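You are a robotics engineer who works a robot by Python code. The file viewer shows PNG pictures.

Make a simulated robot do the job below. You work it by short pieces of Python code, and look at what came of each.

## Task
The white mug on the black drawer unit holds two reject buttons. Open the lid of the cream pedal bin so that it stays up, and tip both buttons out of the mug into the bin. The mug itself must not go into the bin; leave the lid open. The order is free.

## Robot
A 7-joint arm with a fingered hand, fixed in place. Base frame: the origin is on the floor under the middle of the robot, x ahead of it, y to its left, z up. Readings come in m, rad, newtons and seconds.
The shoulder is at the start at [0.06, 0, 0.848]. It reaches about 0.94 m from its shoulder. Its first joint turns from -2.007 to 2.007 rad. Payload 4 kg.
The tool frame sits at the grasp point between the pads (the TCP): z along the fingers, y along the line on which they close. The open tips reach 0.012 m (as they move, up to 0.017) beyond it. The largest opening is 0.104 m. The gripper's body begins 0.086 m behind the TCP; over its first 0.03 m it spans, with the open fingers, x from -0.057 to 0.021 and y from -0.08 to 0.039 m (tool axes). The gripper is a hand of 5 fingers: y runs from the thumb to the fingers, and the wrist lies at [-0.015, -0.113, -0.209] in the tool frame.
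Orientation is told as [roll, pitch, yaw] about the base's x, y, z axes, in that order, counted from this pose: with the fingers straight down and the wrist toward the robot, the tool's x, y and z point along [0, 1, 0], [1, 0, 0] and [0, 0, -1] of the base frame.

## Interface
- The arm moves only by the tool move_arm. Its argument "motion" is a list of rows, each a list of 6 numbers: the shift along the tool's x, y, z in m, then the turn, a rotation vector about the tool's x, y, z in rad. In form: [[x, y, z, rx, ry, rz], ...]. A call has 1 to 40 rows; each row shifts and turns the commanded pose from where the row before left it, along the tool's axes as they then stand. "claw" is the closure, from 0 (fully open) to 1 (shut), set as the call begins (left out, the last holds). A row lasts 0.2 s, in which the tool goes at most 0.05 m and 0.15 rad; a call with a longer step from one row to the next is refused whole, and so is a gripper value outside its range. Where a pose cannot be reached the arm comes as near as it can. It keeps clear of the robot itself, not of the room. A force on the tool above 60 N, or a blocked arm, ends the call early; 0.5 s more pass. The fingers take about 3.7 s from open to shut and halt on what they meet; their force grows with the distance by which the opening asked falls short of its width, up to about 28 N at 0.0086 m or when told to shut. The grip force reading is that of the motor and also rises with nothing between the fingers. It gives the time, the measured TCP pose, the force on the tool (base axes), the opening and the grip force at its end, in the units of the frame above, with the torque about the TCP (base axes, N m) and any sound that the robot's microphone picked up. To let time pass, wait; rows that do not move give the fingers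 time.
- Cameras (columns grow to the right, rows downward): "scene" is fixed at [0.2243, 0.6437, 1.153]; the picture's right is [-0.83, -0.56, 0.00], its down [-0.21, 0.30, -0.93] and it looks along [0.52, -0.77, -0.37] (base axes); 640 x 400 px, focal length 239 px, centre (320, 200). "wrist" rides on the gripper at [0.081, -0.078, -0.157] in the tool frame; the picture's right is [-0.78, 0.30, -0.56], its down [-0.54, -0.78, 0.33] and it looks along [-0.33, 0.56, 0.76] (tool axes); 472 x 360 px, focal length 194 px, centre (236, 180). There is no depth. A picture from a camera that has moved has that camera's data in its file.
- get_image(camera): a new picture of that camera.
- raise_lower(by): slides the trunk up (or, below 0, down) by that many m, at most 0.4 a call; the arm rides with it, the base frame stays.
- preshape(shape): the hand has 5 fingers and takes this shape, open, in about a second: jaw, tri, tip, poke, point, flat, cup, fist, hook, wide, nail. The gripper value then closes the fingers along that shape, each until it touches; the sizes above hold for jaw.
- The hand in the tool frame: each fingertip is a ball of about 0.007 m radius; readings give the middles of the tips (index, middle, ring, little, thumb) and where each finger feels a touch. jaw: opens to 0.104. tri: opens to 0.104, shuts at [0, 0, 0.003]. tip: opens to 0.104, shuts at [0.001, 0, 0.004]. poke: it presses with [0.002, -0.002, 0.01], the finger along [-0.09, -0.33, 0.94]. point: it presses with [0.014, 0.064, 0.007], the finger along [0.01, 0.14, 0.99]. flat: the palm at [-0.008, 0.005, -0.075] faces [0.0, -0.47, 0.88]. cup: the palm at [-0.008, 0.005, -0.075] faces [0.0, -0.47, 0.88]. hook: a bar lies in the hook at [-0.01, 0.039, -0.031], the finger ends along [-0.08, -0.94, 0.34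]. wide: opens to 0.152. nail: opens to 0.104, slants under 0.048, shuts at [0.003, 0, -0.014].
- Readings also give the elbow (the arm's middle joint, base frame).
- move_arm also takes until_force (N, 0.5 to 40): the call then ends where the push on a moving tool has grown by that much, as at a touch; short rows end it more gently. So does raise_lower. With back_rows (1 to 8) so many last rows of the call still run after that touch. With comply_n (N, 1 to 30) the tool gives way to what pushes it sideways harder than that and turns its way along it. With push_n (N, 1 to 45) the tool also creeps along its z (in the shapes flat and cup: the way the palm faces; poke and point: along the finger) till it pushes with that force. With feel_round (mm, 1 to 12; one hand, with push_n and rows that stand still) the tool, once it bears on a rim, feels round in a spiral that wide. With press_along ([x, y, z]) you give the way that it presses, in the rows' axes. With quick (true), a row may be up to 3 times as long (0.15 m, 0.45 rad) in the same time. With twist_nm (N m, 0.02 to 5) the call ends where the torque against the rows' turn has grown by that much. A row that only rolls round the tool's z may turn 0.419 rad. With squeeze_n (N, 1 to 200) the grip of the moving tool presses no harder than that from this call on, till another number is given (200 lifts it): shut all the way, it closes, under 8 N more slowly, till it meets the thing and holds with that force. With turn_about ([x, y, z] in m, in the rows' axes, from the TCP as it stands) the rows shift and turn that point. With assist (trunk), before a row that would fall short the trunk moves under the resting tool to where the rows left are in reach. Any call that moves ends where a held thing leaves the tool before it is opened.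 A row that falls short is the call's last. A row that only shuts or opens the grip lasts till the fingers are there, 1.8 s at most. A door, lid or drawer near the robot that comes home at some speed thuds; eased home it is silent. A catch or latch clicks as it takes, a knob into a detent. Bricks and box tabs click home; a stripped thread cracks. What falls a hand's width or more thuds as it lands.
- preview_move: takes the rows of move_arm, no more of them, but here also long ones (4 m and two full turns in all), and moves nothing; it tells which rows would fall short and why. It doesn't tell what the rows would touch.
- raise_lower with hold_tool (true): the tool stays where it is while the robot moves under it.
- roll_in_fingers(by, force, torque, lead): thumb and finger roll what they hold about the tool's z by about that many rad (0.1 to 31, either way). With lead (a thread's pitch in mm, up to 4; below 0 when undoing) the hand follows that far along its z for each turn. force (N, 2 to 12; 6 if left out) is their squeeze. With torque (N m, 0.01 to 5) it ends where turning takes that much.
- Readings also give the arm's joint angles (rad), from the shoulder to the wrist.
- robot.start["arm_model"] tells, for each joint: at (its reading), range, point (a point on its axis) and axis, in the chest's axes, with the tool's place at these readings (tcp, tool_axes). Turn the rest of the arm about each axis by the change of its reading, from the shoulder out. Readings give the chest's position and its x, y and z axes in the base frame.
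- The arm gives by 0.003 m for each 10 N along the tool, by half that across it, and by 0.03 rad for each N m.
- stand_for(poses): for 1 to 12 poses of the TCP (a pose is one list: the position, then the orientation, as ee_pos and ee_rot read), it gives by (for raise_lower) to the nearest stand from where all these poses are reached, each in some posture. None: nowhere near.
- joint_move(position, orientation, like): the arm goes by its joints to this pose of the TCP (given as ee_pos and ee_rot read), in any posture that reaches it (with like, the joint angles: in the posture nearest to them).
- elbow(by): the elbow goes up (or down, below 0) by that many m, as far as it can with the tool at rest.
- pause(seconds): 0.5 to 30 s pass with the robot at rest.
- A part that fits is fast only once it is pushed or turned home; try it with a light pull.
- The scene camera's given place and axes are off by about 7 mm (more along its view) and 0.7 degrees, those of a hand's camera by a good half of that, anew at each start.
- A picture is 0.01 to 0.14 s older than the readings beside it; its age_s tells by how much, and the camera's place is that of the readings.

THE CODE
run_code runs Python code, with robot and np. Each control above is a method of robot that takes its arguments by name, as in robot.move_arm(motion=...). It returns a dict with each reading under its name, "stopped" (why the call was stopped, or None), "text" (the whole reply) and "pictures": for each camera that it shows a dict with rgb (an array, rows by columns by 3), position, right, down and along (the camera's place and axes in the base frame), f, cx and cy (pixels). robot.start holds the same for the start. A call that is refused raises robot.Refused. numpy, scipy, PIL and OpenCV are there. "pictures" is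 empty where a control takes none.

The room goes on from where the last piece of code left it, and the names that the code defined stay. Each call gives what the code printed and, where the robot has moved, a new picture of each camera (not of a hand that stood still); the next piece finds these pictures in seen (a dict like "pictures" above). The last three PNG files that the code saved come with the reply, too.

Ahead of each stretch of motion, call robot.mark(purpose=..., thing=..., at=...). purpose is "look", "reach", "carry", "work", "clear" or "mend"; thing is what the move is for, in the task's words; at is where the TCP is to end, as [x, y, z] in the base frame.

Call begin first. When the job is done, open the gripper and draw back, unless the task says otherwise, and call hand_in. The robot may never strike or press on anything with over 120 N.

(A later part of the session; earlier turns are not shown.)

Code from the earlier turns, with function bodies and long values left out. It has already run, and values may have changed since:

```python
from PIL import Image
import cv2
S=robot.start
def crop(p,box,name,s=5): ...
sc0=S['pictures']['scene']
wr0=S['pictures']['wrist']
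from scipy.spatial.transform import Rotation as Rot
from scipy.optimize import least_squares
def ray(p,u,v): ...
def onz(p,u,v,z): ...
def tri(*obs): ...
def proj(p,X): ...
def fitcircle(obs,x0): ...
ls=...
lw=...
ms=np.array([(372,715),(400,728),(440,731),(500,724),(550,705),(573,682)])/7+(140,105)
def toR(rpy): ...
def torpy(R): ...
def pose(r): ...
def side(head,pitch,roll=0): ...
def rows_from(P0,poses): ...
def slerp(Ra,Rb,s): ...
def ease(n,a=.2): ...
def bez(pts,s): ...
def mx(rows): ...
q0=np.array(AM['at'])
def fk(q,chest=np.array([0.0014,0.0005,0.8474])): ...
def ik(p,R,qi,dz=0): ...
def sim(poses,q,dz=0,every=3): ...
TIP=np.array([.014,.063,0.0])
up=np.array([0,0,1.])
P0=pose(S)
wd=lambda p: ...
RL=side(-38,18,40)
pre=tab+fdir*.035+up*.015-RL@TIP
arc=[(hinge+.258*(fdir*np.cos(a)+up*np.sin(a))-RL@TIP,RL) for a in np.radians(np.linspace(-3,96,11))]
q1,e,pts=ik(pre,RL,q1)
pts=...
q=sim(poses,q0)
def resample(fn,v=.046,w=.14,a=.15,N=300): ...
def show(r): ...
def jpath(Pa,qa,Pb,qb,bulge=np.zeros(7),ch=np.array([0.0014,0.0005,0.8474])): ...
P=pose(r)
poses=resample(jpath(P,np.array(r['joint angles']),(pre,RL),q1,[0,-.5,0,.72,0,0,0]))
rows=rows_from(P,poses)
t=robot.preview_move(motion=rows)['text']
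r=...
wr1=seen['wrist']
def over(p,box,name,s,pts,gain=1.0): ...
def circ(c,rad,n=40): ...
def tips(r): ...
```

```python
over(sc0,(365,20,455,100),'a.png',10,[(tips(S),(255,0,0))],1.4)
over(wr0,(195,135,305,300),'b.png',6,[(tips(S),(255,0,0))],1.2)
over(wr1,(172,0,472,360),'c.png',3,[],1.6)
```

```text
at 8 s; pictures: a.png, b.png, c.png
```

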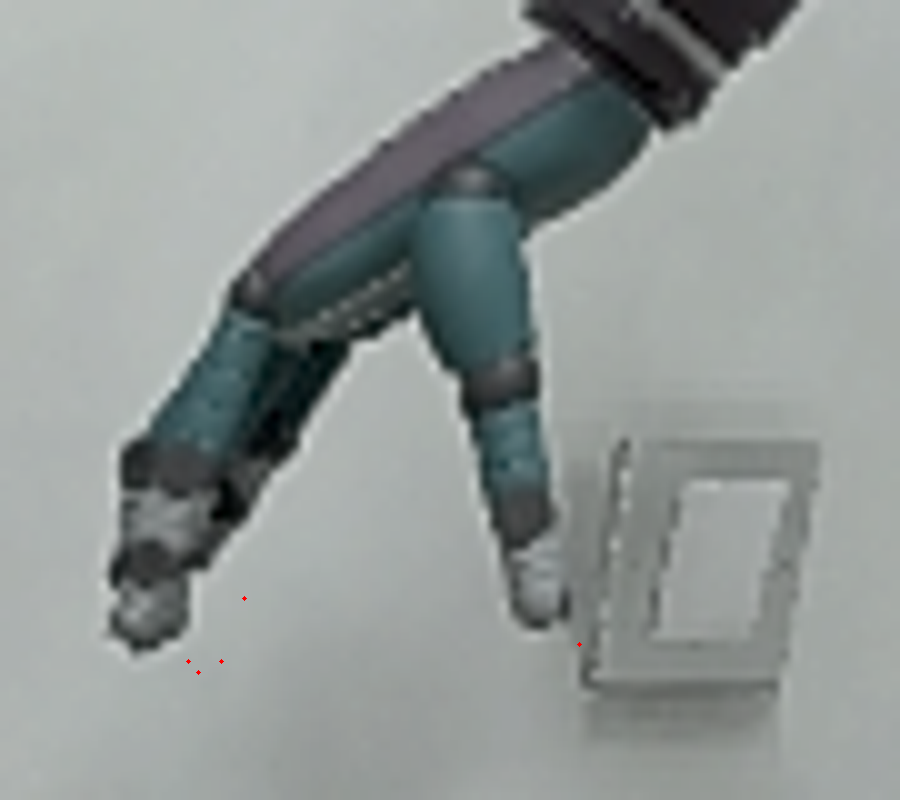

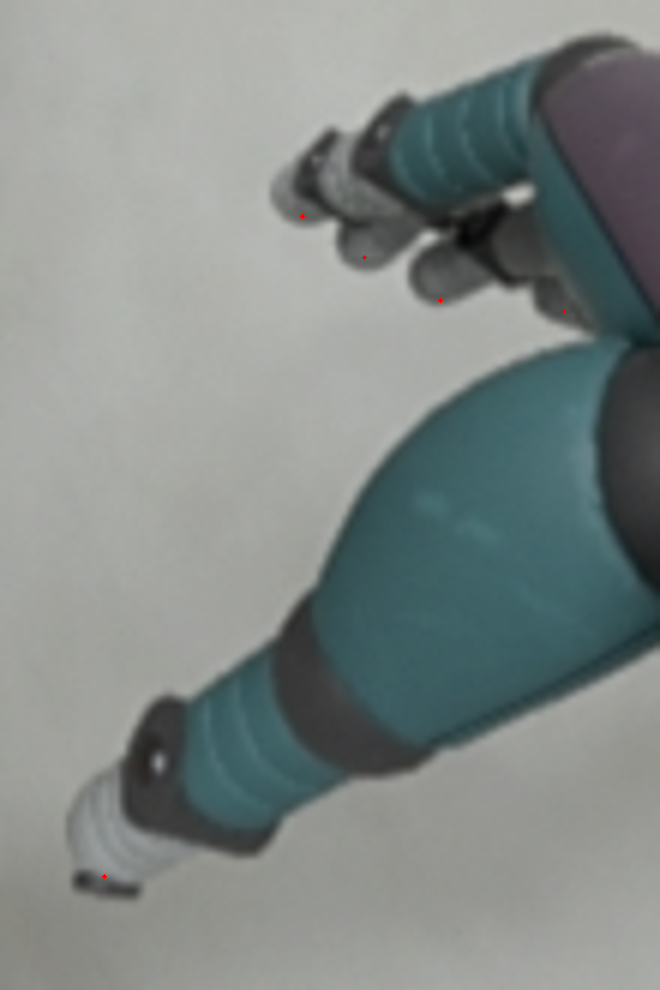

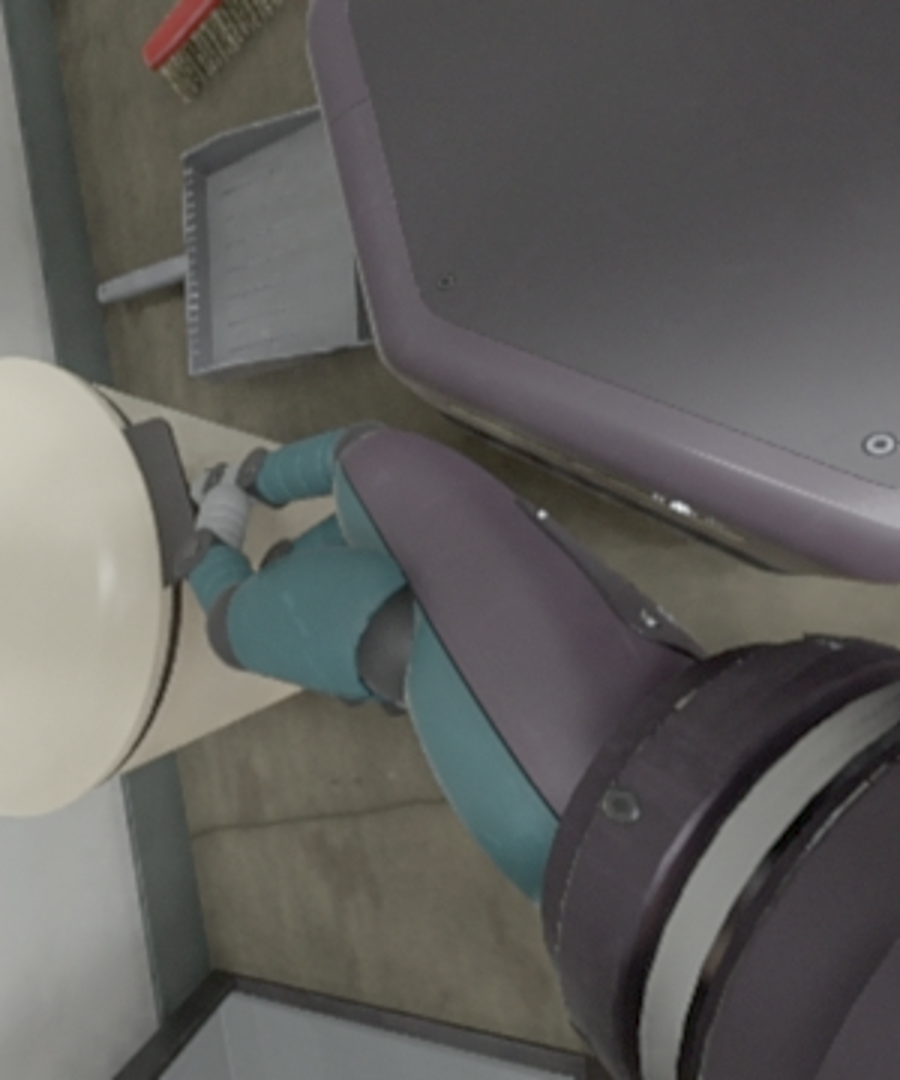

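```python
over(sc0,(340,265,490,400),'a.png',7,[],1.8)
over(wr0,(0,160,200,360),'b.png',5,[],1.7)
over(wr0,(0,0,220,130),'c.png',5,[],1.7)
```

```text
at 8 s; pictures: a.png, b.png, c.png
```

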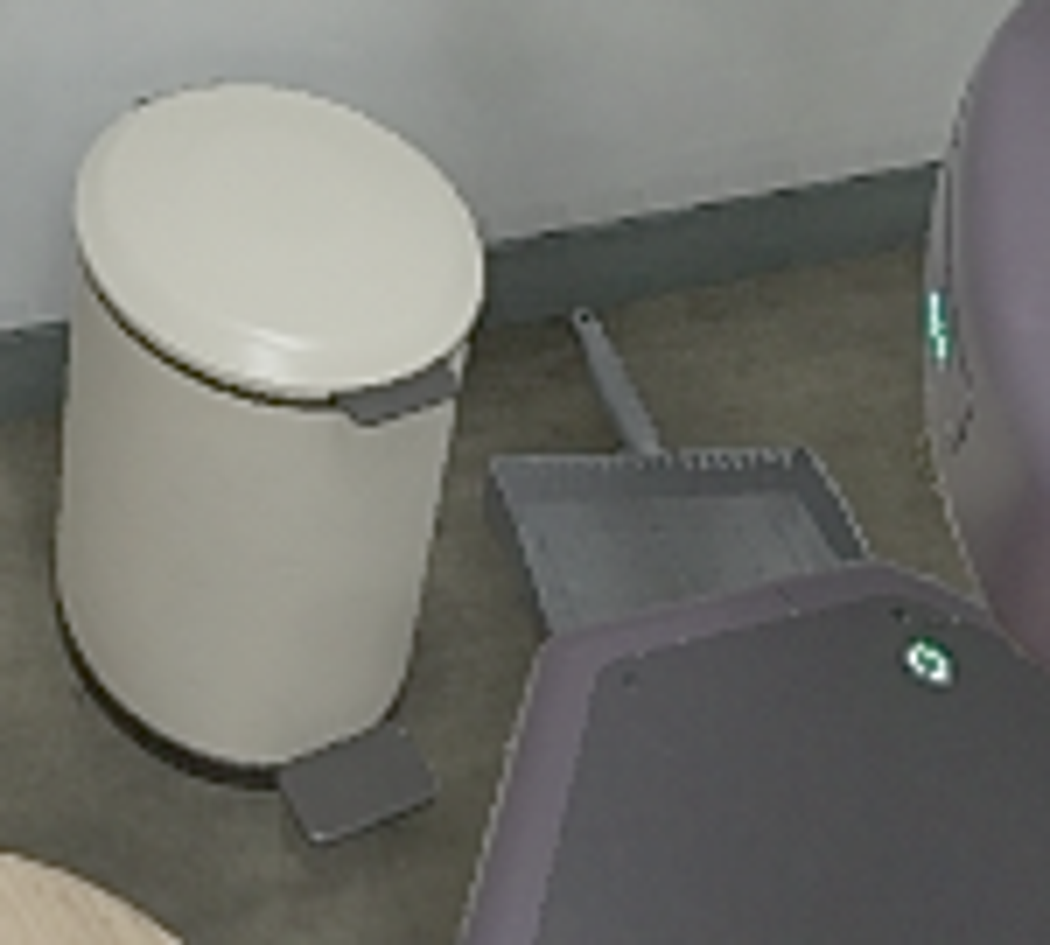

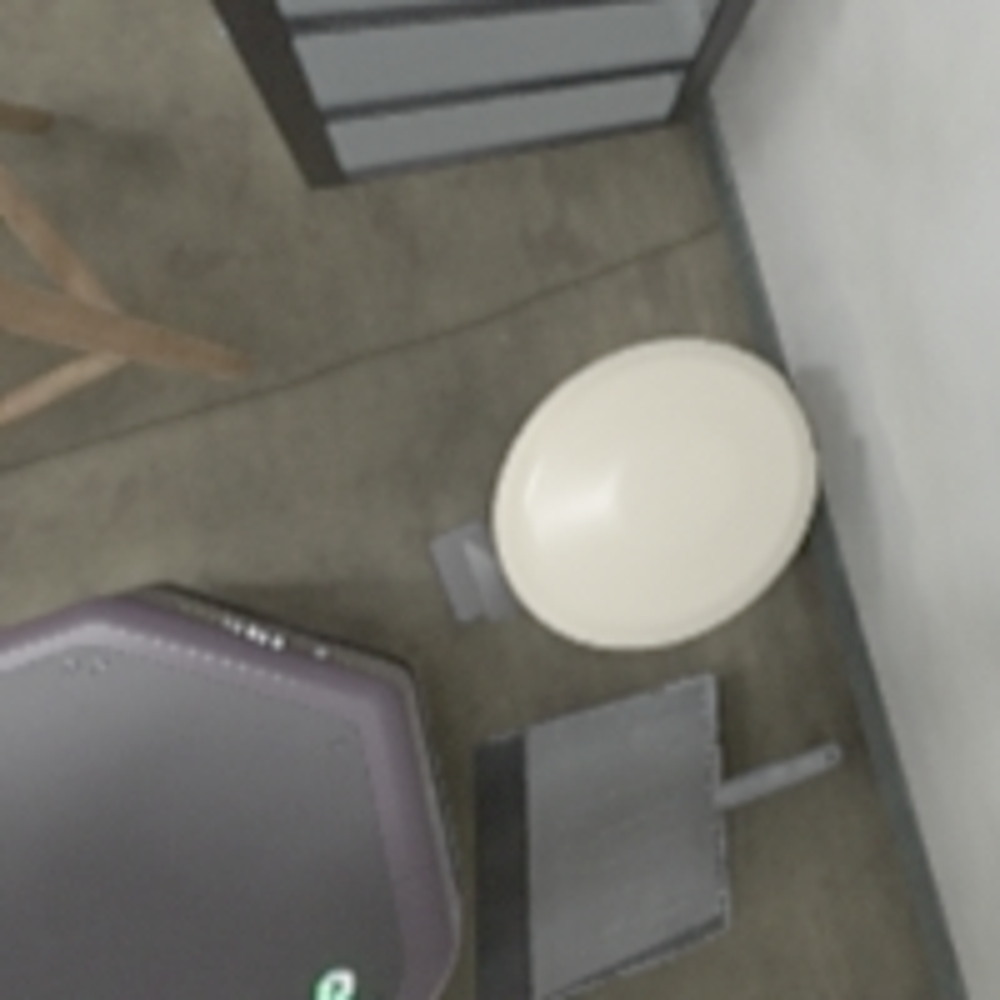

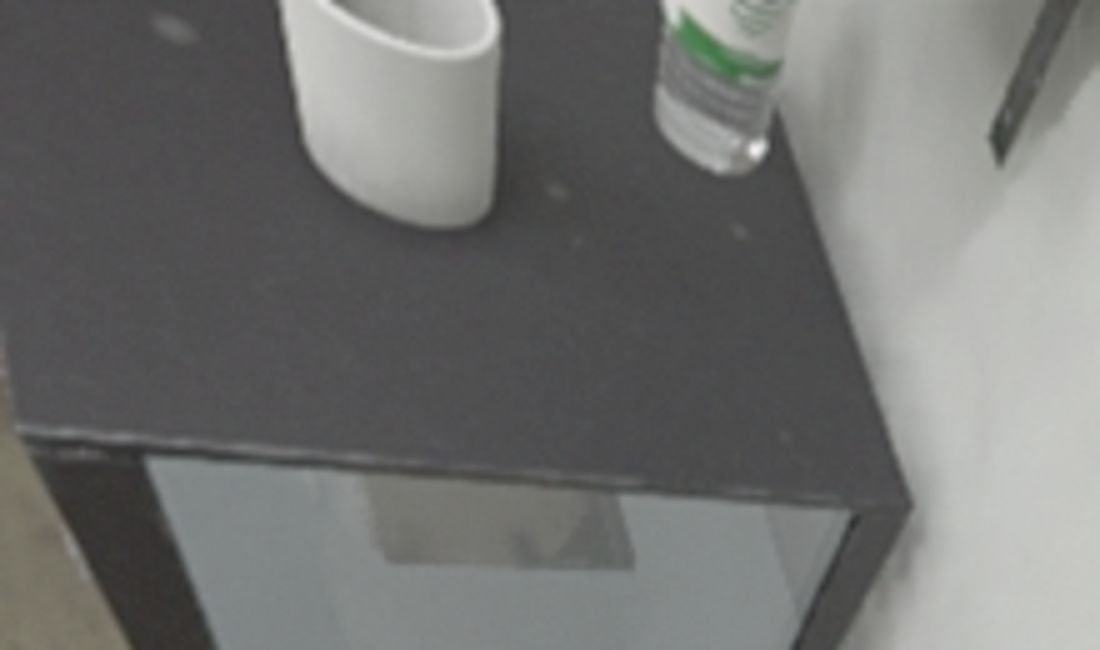

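```python
def corr(p,c):
    M=np.stack([p['right'],p['down'],p['along']],1);M2=M@Rot.from_rotvec(c[3:6]).as_matrix()
    q=dict(p);q['position']=p['position']+M@c[:3];q['right'],q['down'],q['along']=M2.T;return q
PIC={'s0':sc0,'w0':wr0,'w1':wr1}
A=lambda u,v:('s0',340+u/7,265+v/7);B=lambda u,v:('w0',u/5,160+v/5);C=lambda u,v:('w1',172+u/3,v/3);D=lambda u,v:('w0',u/5,v/5)
E=lambda u,v:('s0',140+u/7,105+v/7)
PTS={'hole':[A(584,317),B(831,755),C(104,291)],'dp1':[A(490,458),B(714,676),C(191,374)],'dp2':[A(808,449),B(727,927),C(183,156)],
'screw':[A(631,680),B(340,742),C(446,282)],'power':[A(928,662),B(336,987)],'screw2':[B(96,665),C(880,444)],
'tabR':[A(457,392),B(492,622),('w1',190+338/9,115+214/9)],'tabL':[A(362,427),B(464,541)],
'ped1':[A(319,843),B(431,540)],'ped2':[A(439,793),B(459,624)],
'uback':[E(916,513),D(912,503)],'ufront':[('s0',274.7,223.6),D(18,428)],'spot':[E(265,797),D(175,28)],
'crack':[B(720,228),C(193,834)],'ufoot':[B(672,122),C(232,990)]}
T0=tips(S)
KN=[(T0[4],('s0',365+53.8,20+60.0),1),(T0[:3].mean(0),('s0',365+15.0,20+61.8),1),
(T0[0],('w0',195+301/6,135+194/6),1.5),(T0[1],('w0',195+366/6,135+240/6),1.5),(T0[2],('w0',195+438/6,135+277/6),1.5),(T0[4],('w0',195+110/6,135+840/6),2.5)]
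lw1=np.array([(80,450),(100,280),(160,160),(330,69),(440,103),(520,205),(578,450),(556,630),(480,773),(340,836),(200,768),(110,620)])/5+(110,105)
CIR={'lid':[('s0',ls),('w0',lw),('w1',lw1[2:11])],
'rim':[('s0',np.array([(314,490),(350,465),(420,450),(490,447),(543,462),(510,489),(440,506),(360,510)])/7+(140,105)),('w0',np.array([(320,8),(370,38),(440,60),(485,52),(500,25)])/5)],
'mbase':[('s0',ms),('w0',np.array([(308,155),(345,194),(400,220),(450,227),(490,210)])/5)]}
C0={'lid':[.46,-.2,.35,.125],'rim':[.86,.28,.97,.045],'mbase':[.86,.28,.87,.045]}
def bundle():
    names=list(PTS);cn=list(CIR)
    x0=np.r_[np.zeros(12),np.concatenate([tri(*[(PIC[k],u,v) for k,u,v in PTS[n]])[0] for n in names]),np.concatenate([C0[n] for n in cn])]
    def cdist(p,c,pts):
        q=proj(p,circ(c[:3],c[3],180));t=np.roll(q,-1,0)-np.roll(q,1,0);t/=np.linalg.norm(t,axis=1)[:,None]
        i=np.argmin(np.linalg.norm(q[None]-pts[:,None],axis=2),1);d=pts-q[i];return d[:,0]*t[i,1]-d[:,1]*t[i,0]
    def res(x):
        cam={k:corr(p,x[:6] if k[0]=='s' else x[6:12]) for k,p in PIC.items()}
        r=[x[:12]/np.array([.006,.006,.01,.01,.01,.01,.004,.004,.006,.007,.007,.007])]
        for i,n in enumerate(names):
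            X=x[12+3*i:15+3*i]
            for k,u,v in PTS[n]: r.append((proj(cam[k],X)[0]-(u,v))/.6)
            if n=='crack': r.append([X[2]/.003])
        for X,(k,u,v),sg in KN: r.append((proj(cam[k],X)[0]-(u,v))/sg)
        o=12+3*len(names)
        for i,n in enumerate(cn):
            for k,pts in CIR[n]: r.append(cdist(cam[k],x[o+4*i:o+4*i+4],pts)/.8)
        r.append((x[o+4:o+6]-x[o+8:o+10])/.0005)
        return np.concatenate(r)
    s=least_squares(res,x0,loss='soft_l1',x_scale=.01);x=s.x
    print('rms',np.sqrt(np.mean(s.fun**2)),np.abs(s.fun).max(),x[:6],x[6:12])
    out={n:x[12+3*i:15+3*i] for i,n in enumerate(names)};o=12+3*len(names)
    out.update({n:x[o+4*i:o+4*i+4] for i,n in enumerate(cn)})
    for k,v in out.items():print(k,v)
    return x[:6],x[6:12],out
cs,cw,G=bundle()
```

```text
rms 0.5330812974633669 3.3118480323955644 [ 0.0026  0.0009  0.0119 -0.0085  0.0171  0.0084] [ 0.0017  0.0034 -0.0032 -0.003  -0.0085 -0.0028]
hole [ 0.2909 -0.5403  0.0585]
dp1 [ 0.324  -0.3806  0.0427]
dp2 [ 0.1267 -0.5144  0.0484]
screw [ 0.2106 -0.0923  0.2504]
power [ 0.0777 -0.1881  0.2534]
screw2 [0.2073 0.0806 0.2204]
tabR [ 0.3225 -0.1339  0.349 ]
tabL [ 0.3632 -0.0834  0.3473]
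ped1 [ 0.347  -0.0569  0.0383]
ped2 [ 0.2919 -0.124   0.0413]
uback [ 0.8796 -0.0164  0.8766]
ufront [0.6061 0.2556 0.874 ]
spot [0.8284 0.3727 0.8761]
crack [ 0.7748 -0.1223  0.0002]
ufoot [0.8648 0.0057 0.0113]
lid [ 0.4552 -0.1965  0.3549  0.1265]
rim [0.8442 0.2774 0.9715 0.0418]
mbase [0.8442 0.2774 0.88   0.0396]
at 8 s; pictures: none, as the robot has not moved
```

```python
w1=corr(wr1,cw);s0=corr(sc0,cs)
cb=np.array([.4552,-.1965,0]);fdir=np.array([-.787,.617,0]);fdir/=np.linalg.norm(fdir);tdir=np.cross(fdir,up)
loc=lambda X:np.array([(X-cb)@fdir,(X-cb)@tdir,X[2]])
for u,v in [(338,225),(380,370),(420,510),(210,255),(330,728)]: print(loc(onz(w1,190+u/9,115+v/9,.349)))
print('body top',fitcircle([(w1,np.array([(612,470),(606,560),(580,650),(540,730),(500,140),(525,172)])/5+(110,105)),(s0,np.array([(100,303),(150,352),(220,390),(290,407)])/7+(340,265))],[.455,-.1965,.34,.122]))
over(w1,(110,105,290,285),'a.png',5,[(circ([.4552,-.1965,.3549],.1265),(255,0,0)),(circ([.4552,-.1965,.338],.123),(0,255,0)),(circ([.4552,-.1965,.25],.123),(0,0,255)),(tips(r),(255,255,0))],1.3)
over(s0,(340,265,490,400),'b.png',6,[(circ([.4552,-.1965,.3549],.1265),(255,0,0)),(circ([.4552,-.1965,.338],.123),(0,255,0)),(circ([.4552,-.1965,0],.123),(0,0,255))],1.8)
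print([loc(t) for t in tips(r)])
```

```text
[ 0.1427 -0.0309  0.349 ]
[ 0.1428 -0.0075  0.349 ]
[0.1428 0.0143 0.349 ]
[ 0.1182 -0.038   0.349 ]
[0.117  0.0388 0.349 ]
body top (array([ 0.4555, -0.1947,  0.3406,  0.1256]), array([0.31, 0.3 , 0.33, 0.13, 0.35, 0.25, 0.11, 0.12, 0.11, 0.1 ]))
[array([0.1625, 0.0099, 0.367 ]), array([0.2125, 0.0747, 0.4079]), array([0.2211, 0.0871, 0.4008]), array([0.2271, 0.0947, 0.3934]), array([0.1845, 0.0282, 0.3961])]
at 8 s; pictures: a.png, b.png
```

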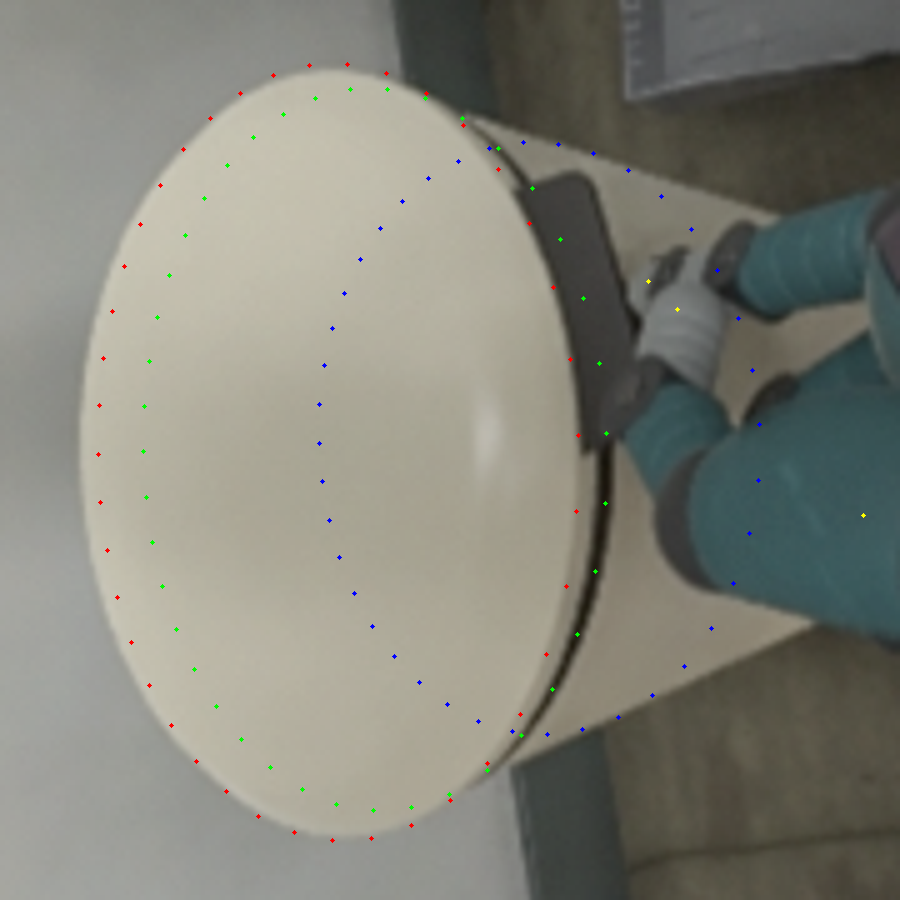

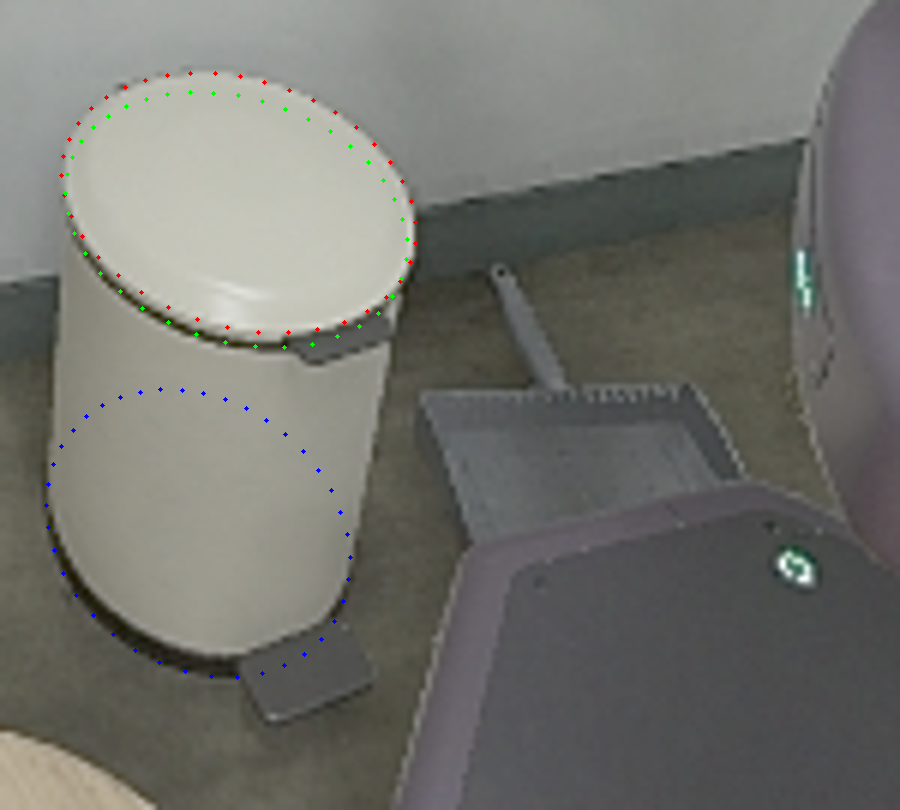

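```python
TIP=np.array([.0138,.060,.002])
W=lambda f,t,z:cb+fdir*f+tdir*t+up*z
P=pose(r);t0=P[0]+P[1]@TIP
fn=lambda s:(bez([t0,W(.162,.004,.334),W(.158,.002,.329),W(.135,.002,.331)],s)-RL@TIP,RL)
poses=resample(fn,v=.008);rows=rows_from(P,poses);print(mx(rows))
robot.mark(purpose="reach",thing="lid of the cream pedal bin",at=[float(v) for v in poses[-1][0]])
r=robot.move_arm(motion=rows,until_force=4);show(r)
print([loc(t) for t in tips(r)])
w=corr(robot.get_image(camera='wrist')['pictures']['wrist'],cw)
over(w,(190,115,290,215),'a.png',8,[(tips(r),(255,0,0))],1.6)
```

```text
(9, np.float64(0.0072), np.float64(0.002))
t: 11.0
ee_pos: [0.3885, -0.0728, 0.3573]
ee_rot: [1.171, 0.659, -2.487]
force: [-0.1, -0.5, 0.8]
ft_torque: [0.01, 0.01, 0.0]
width: 0.0
finger_force: 0.1
shape: point
fingertips: [[0.0136, 0.0584, 0.0026], [-0.01, -0.0065, -0.0575], [-0.0252, -0.0099, -0.0634], [-0.0369, -0.01, -0.0669], [0.0179, 0.0309, -0.0273]]
joint angles: [0.04, 1.731, 0.365, 1.723, 1.168, -1.363, 2.142]
elbow: [0.4021, -0.015, 0.7896]
joints allow a turn about the tool's z of: [1.571, -1.047]
trunk travel left (down, up): [-0.428, 0.562]
chest position: [0.001, 0.0002, 0.8472]
chest axes: [[1.0, 0.0, -0.0015], [0.0, 1.0, -0.0007], [0.0015, 0.0007, 1.0]]
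[array([0.1346, 0.0027, 0.3306]), array([0.1846, 0.0675, 0.3717]), array([0.1932, 0.0799, 0.3645]), array([0.1992, 0.0875, 0.3571]), array([0.1566, 0.021 , 0.3598])]
at 11 s; pictures: scene, wrist, a.png
```

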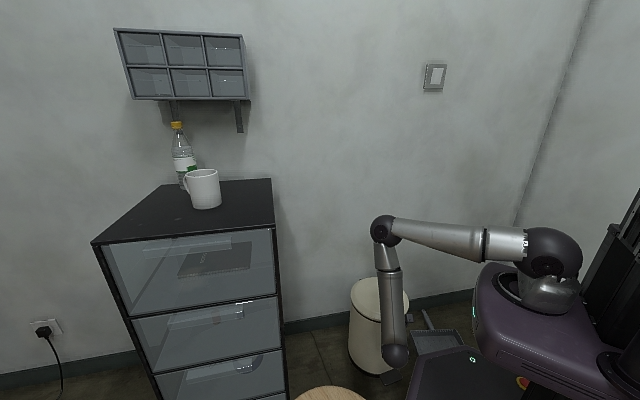

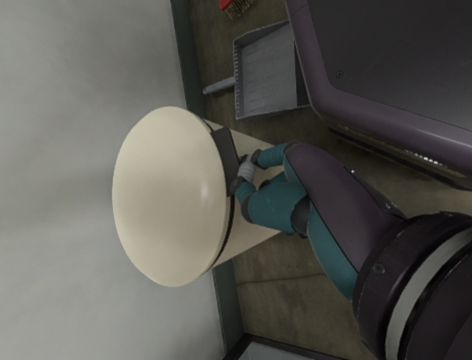

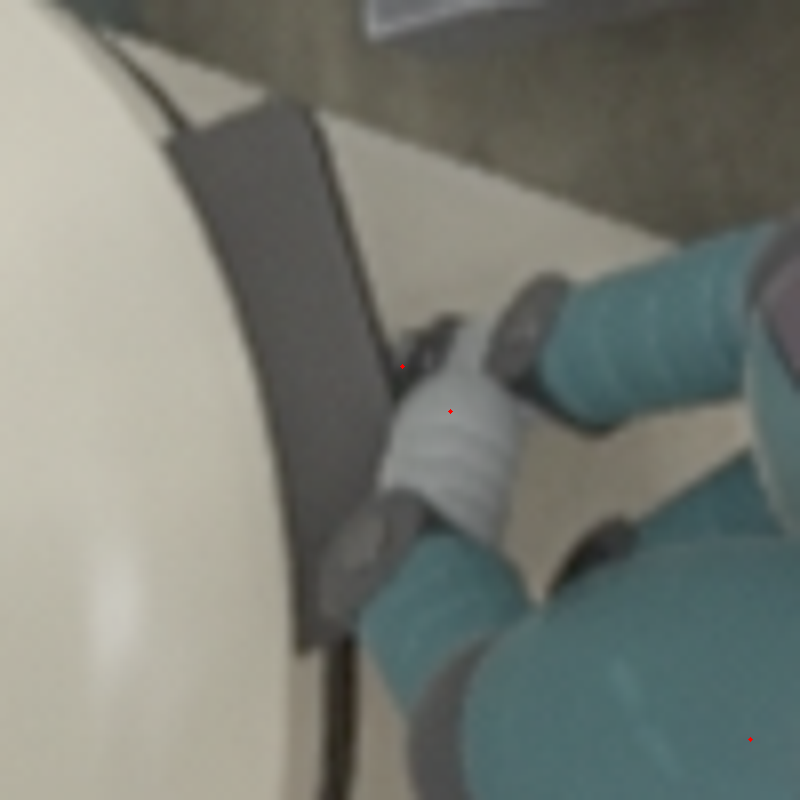

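```python
HF,HZ=-.130,.346
def tiparc(deg):
    a=np.radians(deg);rad=.265-.006*np.clip((deg-1)/14,0,1);n=-.009
    return W(HF+rad*np.cos(a)-n*np.sin(a),.002,HZ+rad*np.sin(a)+n*np.cos(a))
P=pose(r)
poses=resample(lambda s:(tiparc(-1.3+s*79.3)-RL@TIP,RL),v=.022,a=.28);rows=rows_from(P,poses);print(mx(rows))
robot.mark(purpose="work",thing="lid of the cream pedal bin",at=[float(v) for v in poses[-1][0]])
r=robot.move_arm(motion=rows);show(r)
print([loc(t) for t in tips(r)])
```

```text
(23, np.float64(0.0217), np.float64(0.002))
t: 16.4
ee_pos: [0.5531, -0.1957, 0.6251]
ee_rot: [1.168, 0.657, -2.49]
force: [-0.7, 0.4, 0.6]
ft_torque: [0.0, 0.02, -0.04]
width: 0.0
finger_force: 0.0
shape: point
fingertips: [[0.0146, 0.0645, 0.0], [-0.01, -0.0065, -0.0575], [-0.0252, -0.0099, -0.0634], [-0.0369, -0.01, -0.0669], [0.0179, 0.0309, -0.0273]]
touch: [[0.0143, 0.0632, 0.0059], -, -, -, -]
joint angles: [0.419, 0.962, 0.489, 1.85, 1.375, -1.175, 1.408]
elbow: [0.322, -0.1152, 1.048]
joints allow a turn about the tool's z of: [2.443, -4.887]
trunk travel left (down, up): [-0.428, 0.562]
chest position: [0.0011, -0.0002, 0.8475]
chest axes: [[1.0, 0.0, -0.0016], [0.0, 1.0, -0.0002], [0.0016, 0.0002, 1.0]]
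[array([-0.0672,  0.0022,  0.5963]), array([-0.0208,  0.0724,  0.6396]), array([-0.0123,  0.0848,  0.6325]), array([-0.0062,  0.0924,  0.6251]), array([-0.0487,  0.0258,  0.6277])]
at 16 s; pictures: scene, wrist
```

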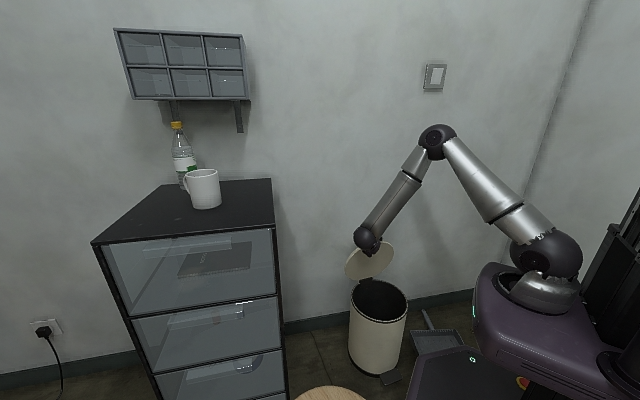

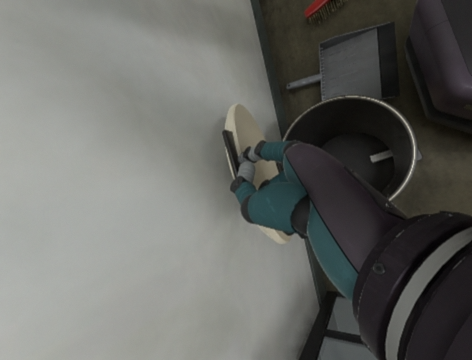

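```python
w2=corr(seen['wrist'],cw);s2=corr(seen['scene'],cs)
def lidpts(deg,n0=0.0):
    a=np.radians(deg);th=np.linspace(0,2*np.pi,40)
    L=[(-HF+.1255*np.cos(t),.1255*np.sin(t)) for t in th]+[(-HF+.143,t) for t in (-.035,0,.035)]
    return np.array([W(HF+u*np.cos(a)-n0*np.sin(a),t,HZ+u*np.sin(a)+n0*np.cos(a)) for u,t in L])
over(w2,(200,85,430,255),'a.png',5,[(lidpts(78),(255,0,0)),(circ([.4552,-.1965,.344],.123),(0,255,0)),(tips(r),(255,255,0))],1.6)
over(s2,(325,220,435,390),'b.png',6,[(lidpts(78),(255,0,0)),(circ([.4552,-.1965,.344],.123),(0,255,0))],1.6)
w0c=corr(wr0,cw)
a,b=onz(w0c,720/5,160+228/5,0),onz(w0c,930/5,160+990/5,0);print(a,b,loc(a),loc(b))
nw=np.cross(up,a-b);nw/=np.linalg.norm(nw);WP=a.copy();wd=lambda p:(p-WP)@nw
print(nw,[(d,wd(lidpts(d)).min().round(3)) for d in (90,100,105,110)])
```

```text
[ 0.774  -0.1229  0.    ] [ 0.1121 -0.7886  0.    ] [-0.2055  0.2546  0.    ] [-0.0952 -0.6777  0.    ]
[-0.7091  0.7051  0.    ] [(90, np.float64(0.03)), (100, np.float64(-0.006)), (105, np.float64(-0.029)), (110, np.float64(-0.052))]
at 16 s; pictures: a.png, b.png
```

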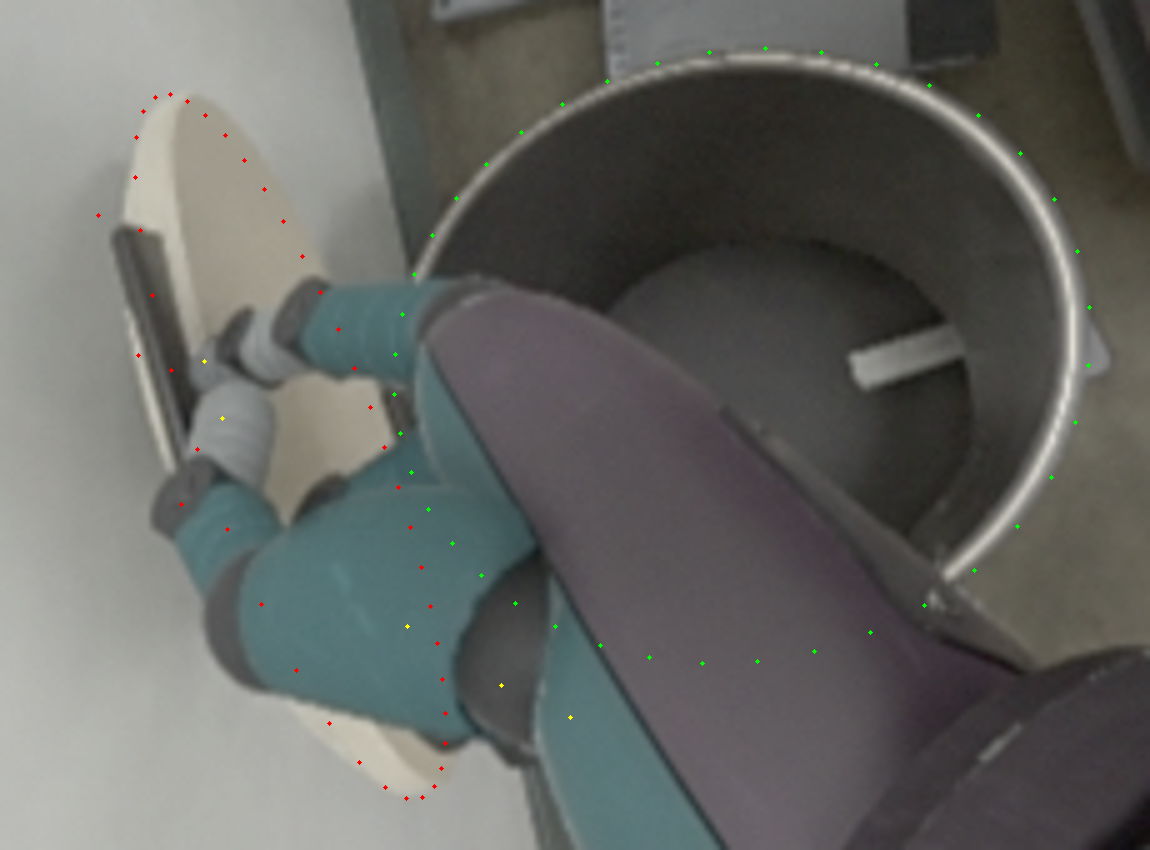

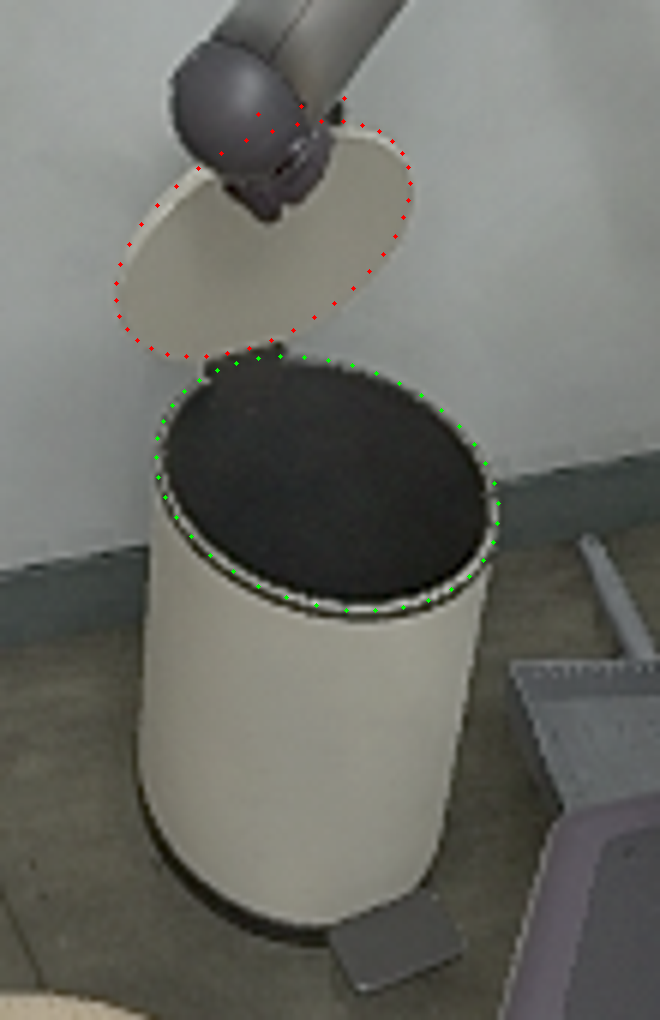

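```python
P=pose(r)
poses=resample(lambda s:(tiparc(78+s*19)-RL@TIP,RL),v=.01,a=.15);rows=rows_from(P,poses);print(mx(rows))
robot.mark(purpose="work",thing="lid of the cream pedal bin",at=[float(v) for v in poses[-1][0]])
r=robot.move_arm(motion=rows,until_force=3);show(r)
print([loc(t) for t in tips(r)])
w3=corr(robot.get_image(camera='wrist')['pictures']['wrist'],cw);s3=corr(robot.get_image(camera='scene')['pictures']['scene'],cs)
over(w3,(200,85,430,255),'a.png',5,[(lidpts(97),(255,0,0)),(circ([.4552,-.1965,.344],.123),(0,255,0)),(tips(r),(255,255,0))],1.6)
over(s3,(325,220,435,390),'b.png',6,[(lidpts(97),(255,0,0)),(circ([.4552,-.1965,.344],.123),(0,255,0))],1.6)
```

```text
(11, np.float64(0.0091), np.float64(0.002))
t: 20.4
ee_pos: [0.6036, -0.2439, 0.6317]
ee_rot: [1.166, 0.654, -2.494]
force: [-0.8, 0.7, 1.4]
ft_torque: [-0.04, 0.1, -0.08]
width: 0.0
finger_force: 0.1
shape: point
fingertips: [[0.0137, 0.062, -0.0001], [-0.01, -0.0065, -0.0575], [-0.0252, -0.0099, -0.0634], [-0.0369, -0.01, -0.0669], [0.0179, 0.0309, -0.0273]]
touch: [[0.0119, 0.0678, 0.0061], -, -, -, -]
joint angles: [0.464, 1.005, 0.459, 1.653, 1.395, -1.1, 1.222]
elbow: [0.3264, -0.1338, 1.0359]
joints allow a turn about the tool's z of: [2.443, -5.236]
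trunk travel left (down, up): [-0.428, 0.562]
chest position: [0.0013, -0.0002, 0.8477]
chest axes: [[1.0, -0.0001, -0.0016], [0.0001, 1.0, -0.0001], [0.0016, 0.0001, 1.0]]
stopped in row 11: the force on the tool changed by as much as was asked; the commanded pose now lies on the row's line, as far along as the tool got
[array([-0.1366, -0.0021,  0.604 ]), array([-0.0904,  0.0658,  0.6463]), array([-0.0818,  0.0782,  0.6392]), array([-0.0757,  0.0858,  0.6318]), array([-0.1181,  0.0192,  0.6345])]
at 20 s; pictures: scene, wrist, a.png, b.png
```

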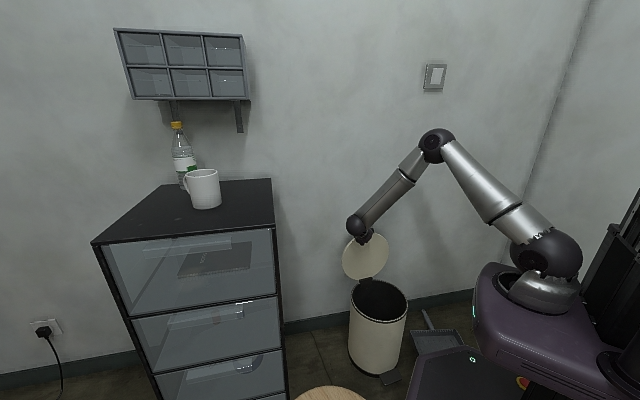

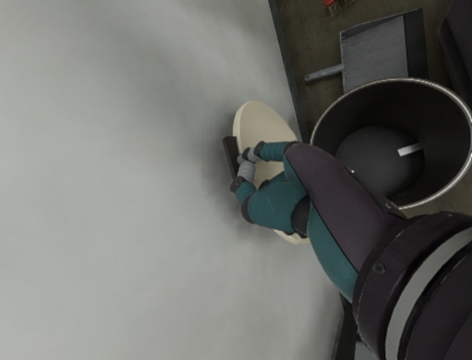

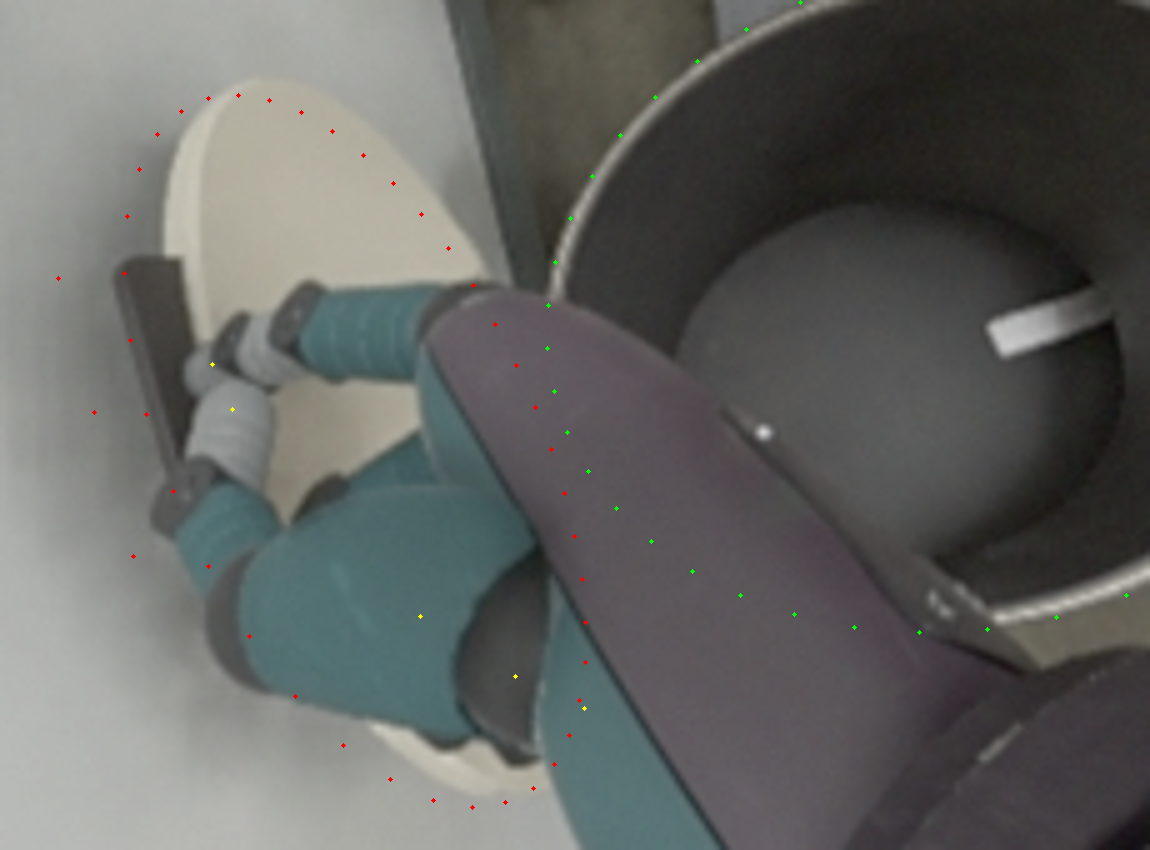

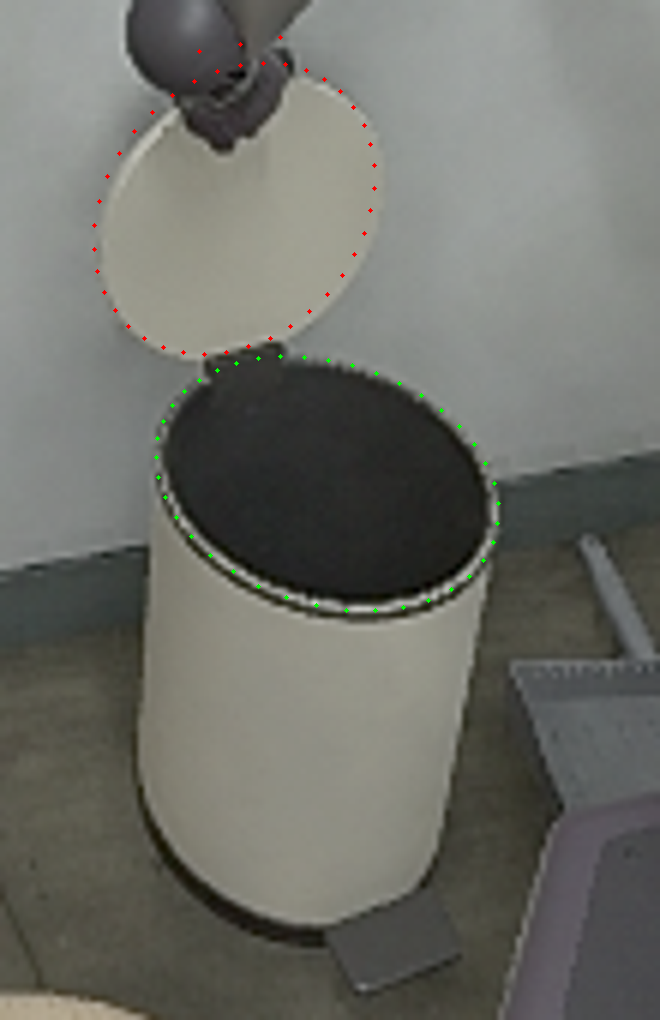

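```python
P=pose(r)
end=P[0]+fdir*.06+up*.02
poses=resample(lambda s:(bez([P[0],P[0]+fdir*.04,end],s),P[1]),v=.02,a=.3);rows=rows_from(P,poses);print(mx(rows))
robot.mark(purpose="clear",thing="lid of the cream pedal bin",at=[float(v) for v in end])
r=robot.move_arm(motion=rows);show(r)
s3=corr(robot.get_image(camera='scene')['pictures']['scene'],cs)
over(s3,(325,220,435,390),'b.png',6,[(lidpts(94),(255,0,0)),(circ([.4552,-.1965,.344],.123),(0,255,0))],1.6)
mug=np.array([.8442,.2774,.876])
def handle(deg,c=mug):
    d=np.array([np.cos(np.radians(deg)),np.sin(np.radians(deg)),0])
    return np.array([c+d*(.041+.03*np.cos(t))+up*(.05+.033*np.sin(t)) for t in np.linspace(-1.57,1.57,12)])
over(s3,(170,155,235,220),'a.png',13,[(circ(mug+up*.096,.0418),(255,0,0)),(circ(mug,.04),(255,0,0)),(handle(0),(0,255,0)),(handle(20),(0,0,255))],1.3)
```

```text
(5, np.float64(0.0177), np.float64(0.0))
t: 22.6
ee_pos: [0.5564, -0.2075, 0.6515]
ee_rot: [1.167, 0.659, -2.491]
force: [0.1, 0.7, 0.4]
ft_torque: [-0.01, -0.01, 0.02]
width: 0.0
finger_force: 0.0
shape: point
fingertips: [[0.0141, 0.0634, 0.0001], [-0.01, -0.0065, -0.0575], [-0.0252, -0.0099, -0.0634], [-0.0369, -0.01, -0.0669], [0.0179, 0.0309, -0.0273]]
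joint angles: [0.445, 0.89, 0.492, 1.855, 1.414, -1.145, 1.339]
elbow: [0.3056, -0.1163, 1.0672]
joints allow a turn about the tool's z of: [2.443, -5.236]
trunk travel left (down, up): [-0.428, 0.562]
chest position: [0.0014, -0.0002, 0.8477]
chest axes: [[1.0, 0.0, -0.0016], [0.0, 1.0, -0.0001], [0.0016, 0.0001, 1.0]]
at 23 s; pictures: scene, wrist, b.png, a.png
```

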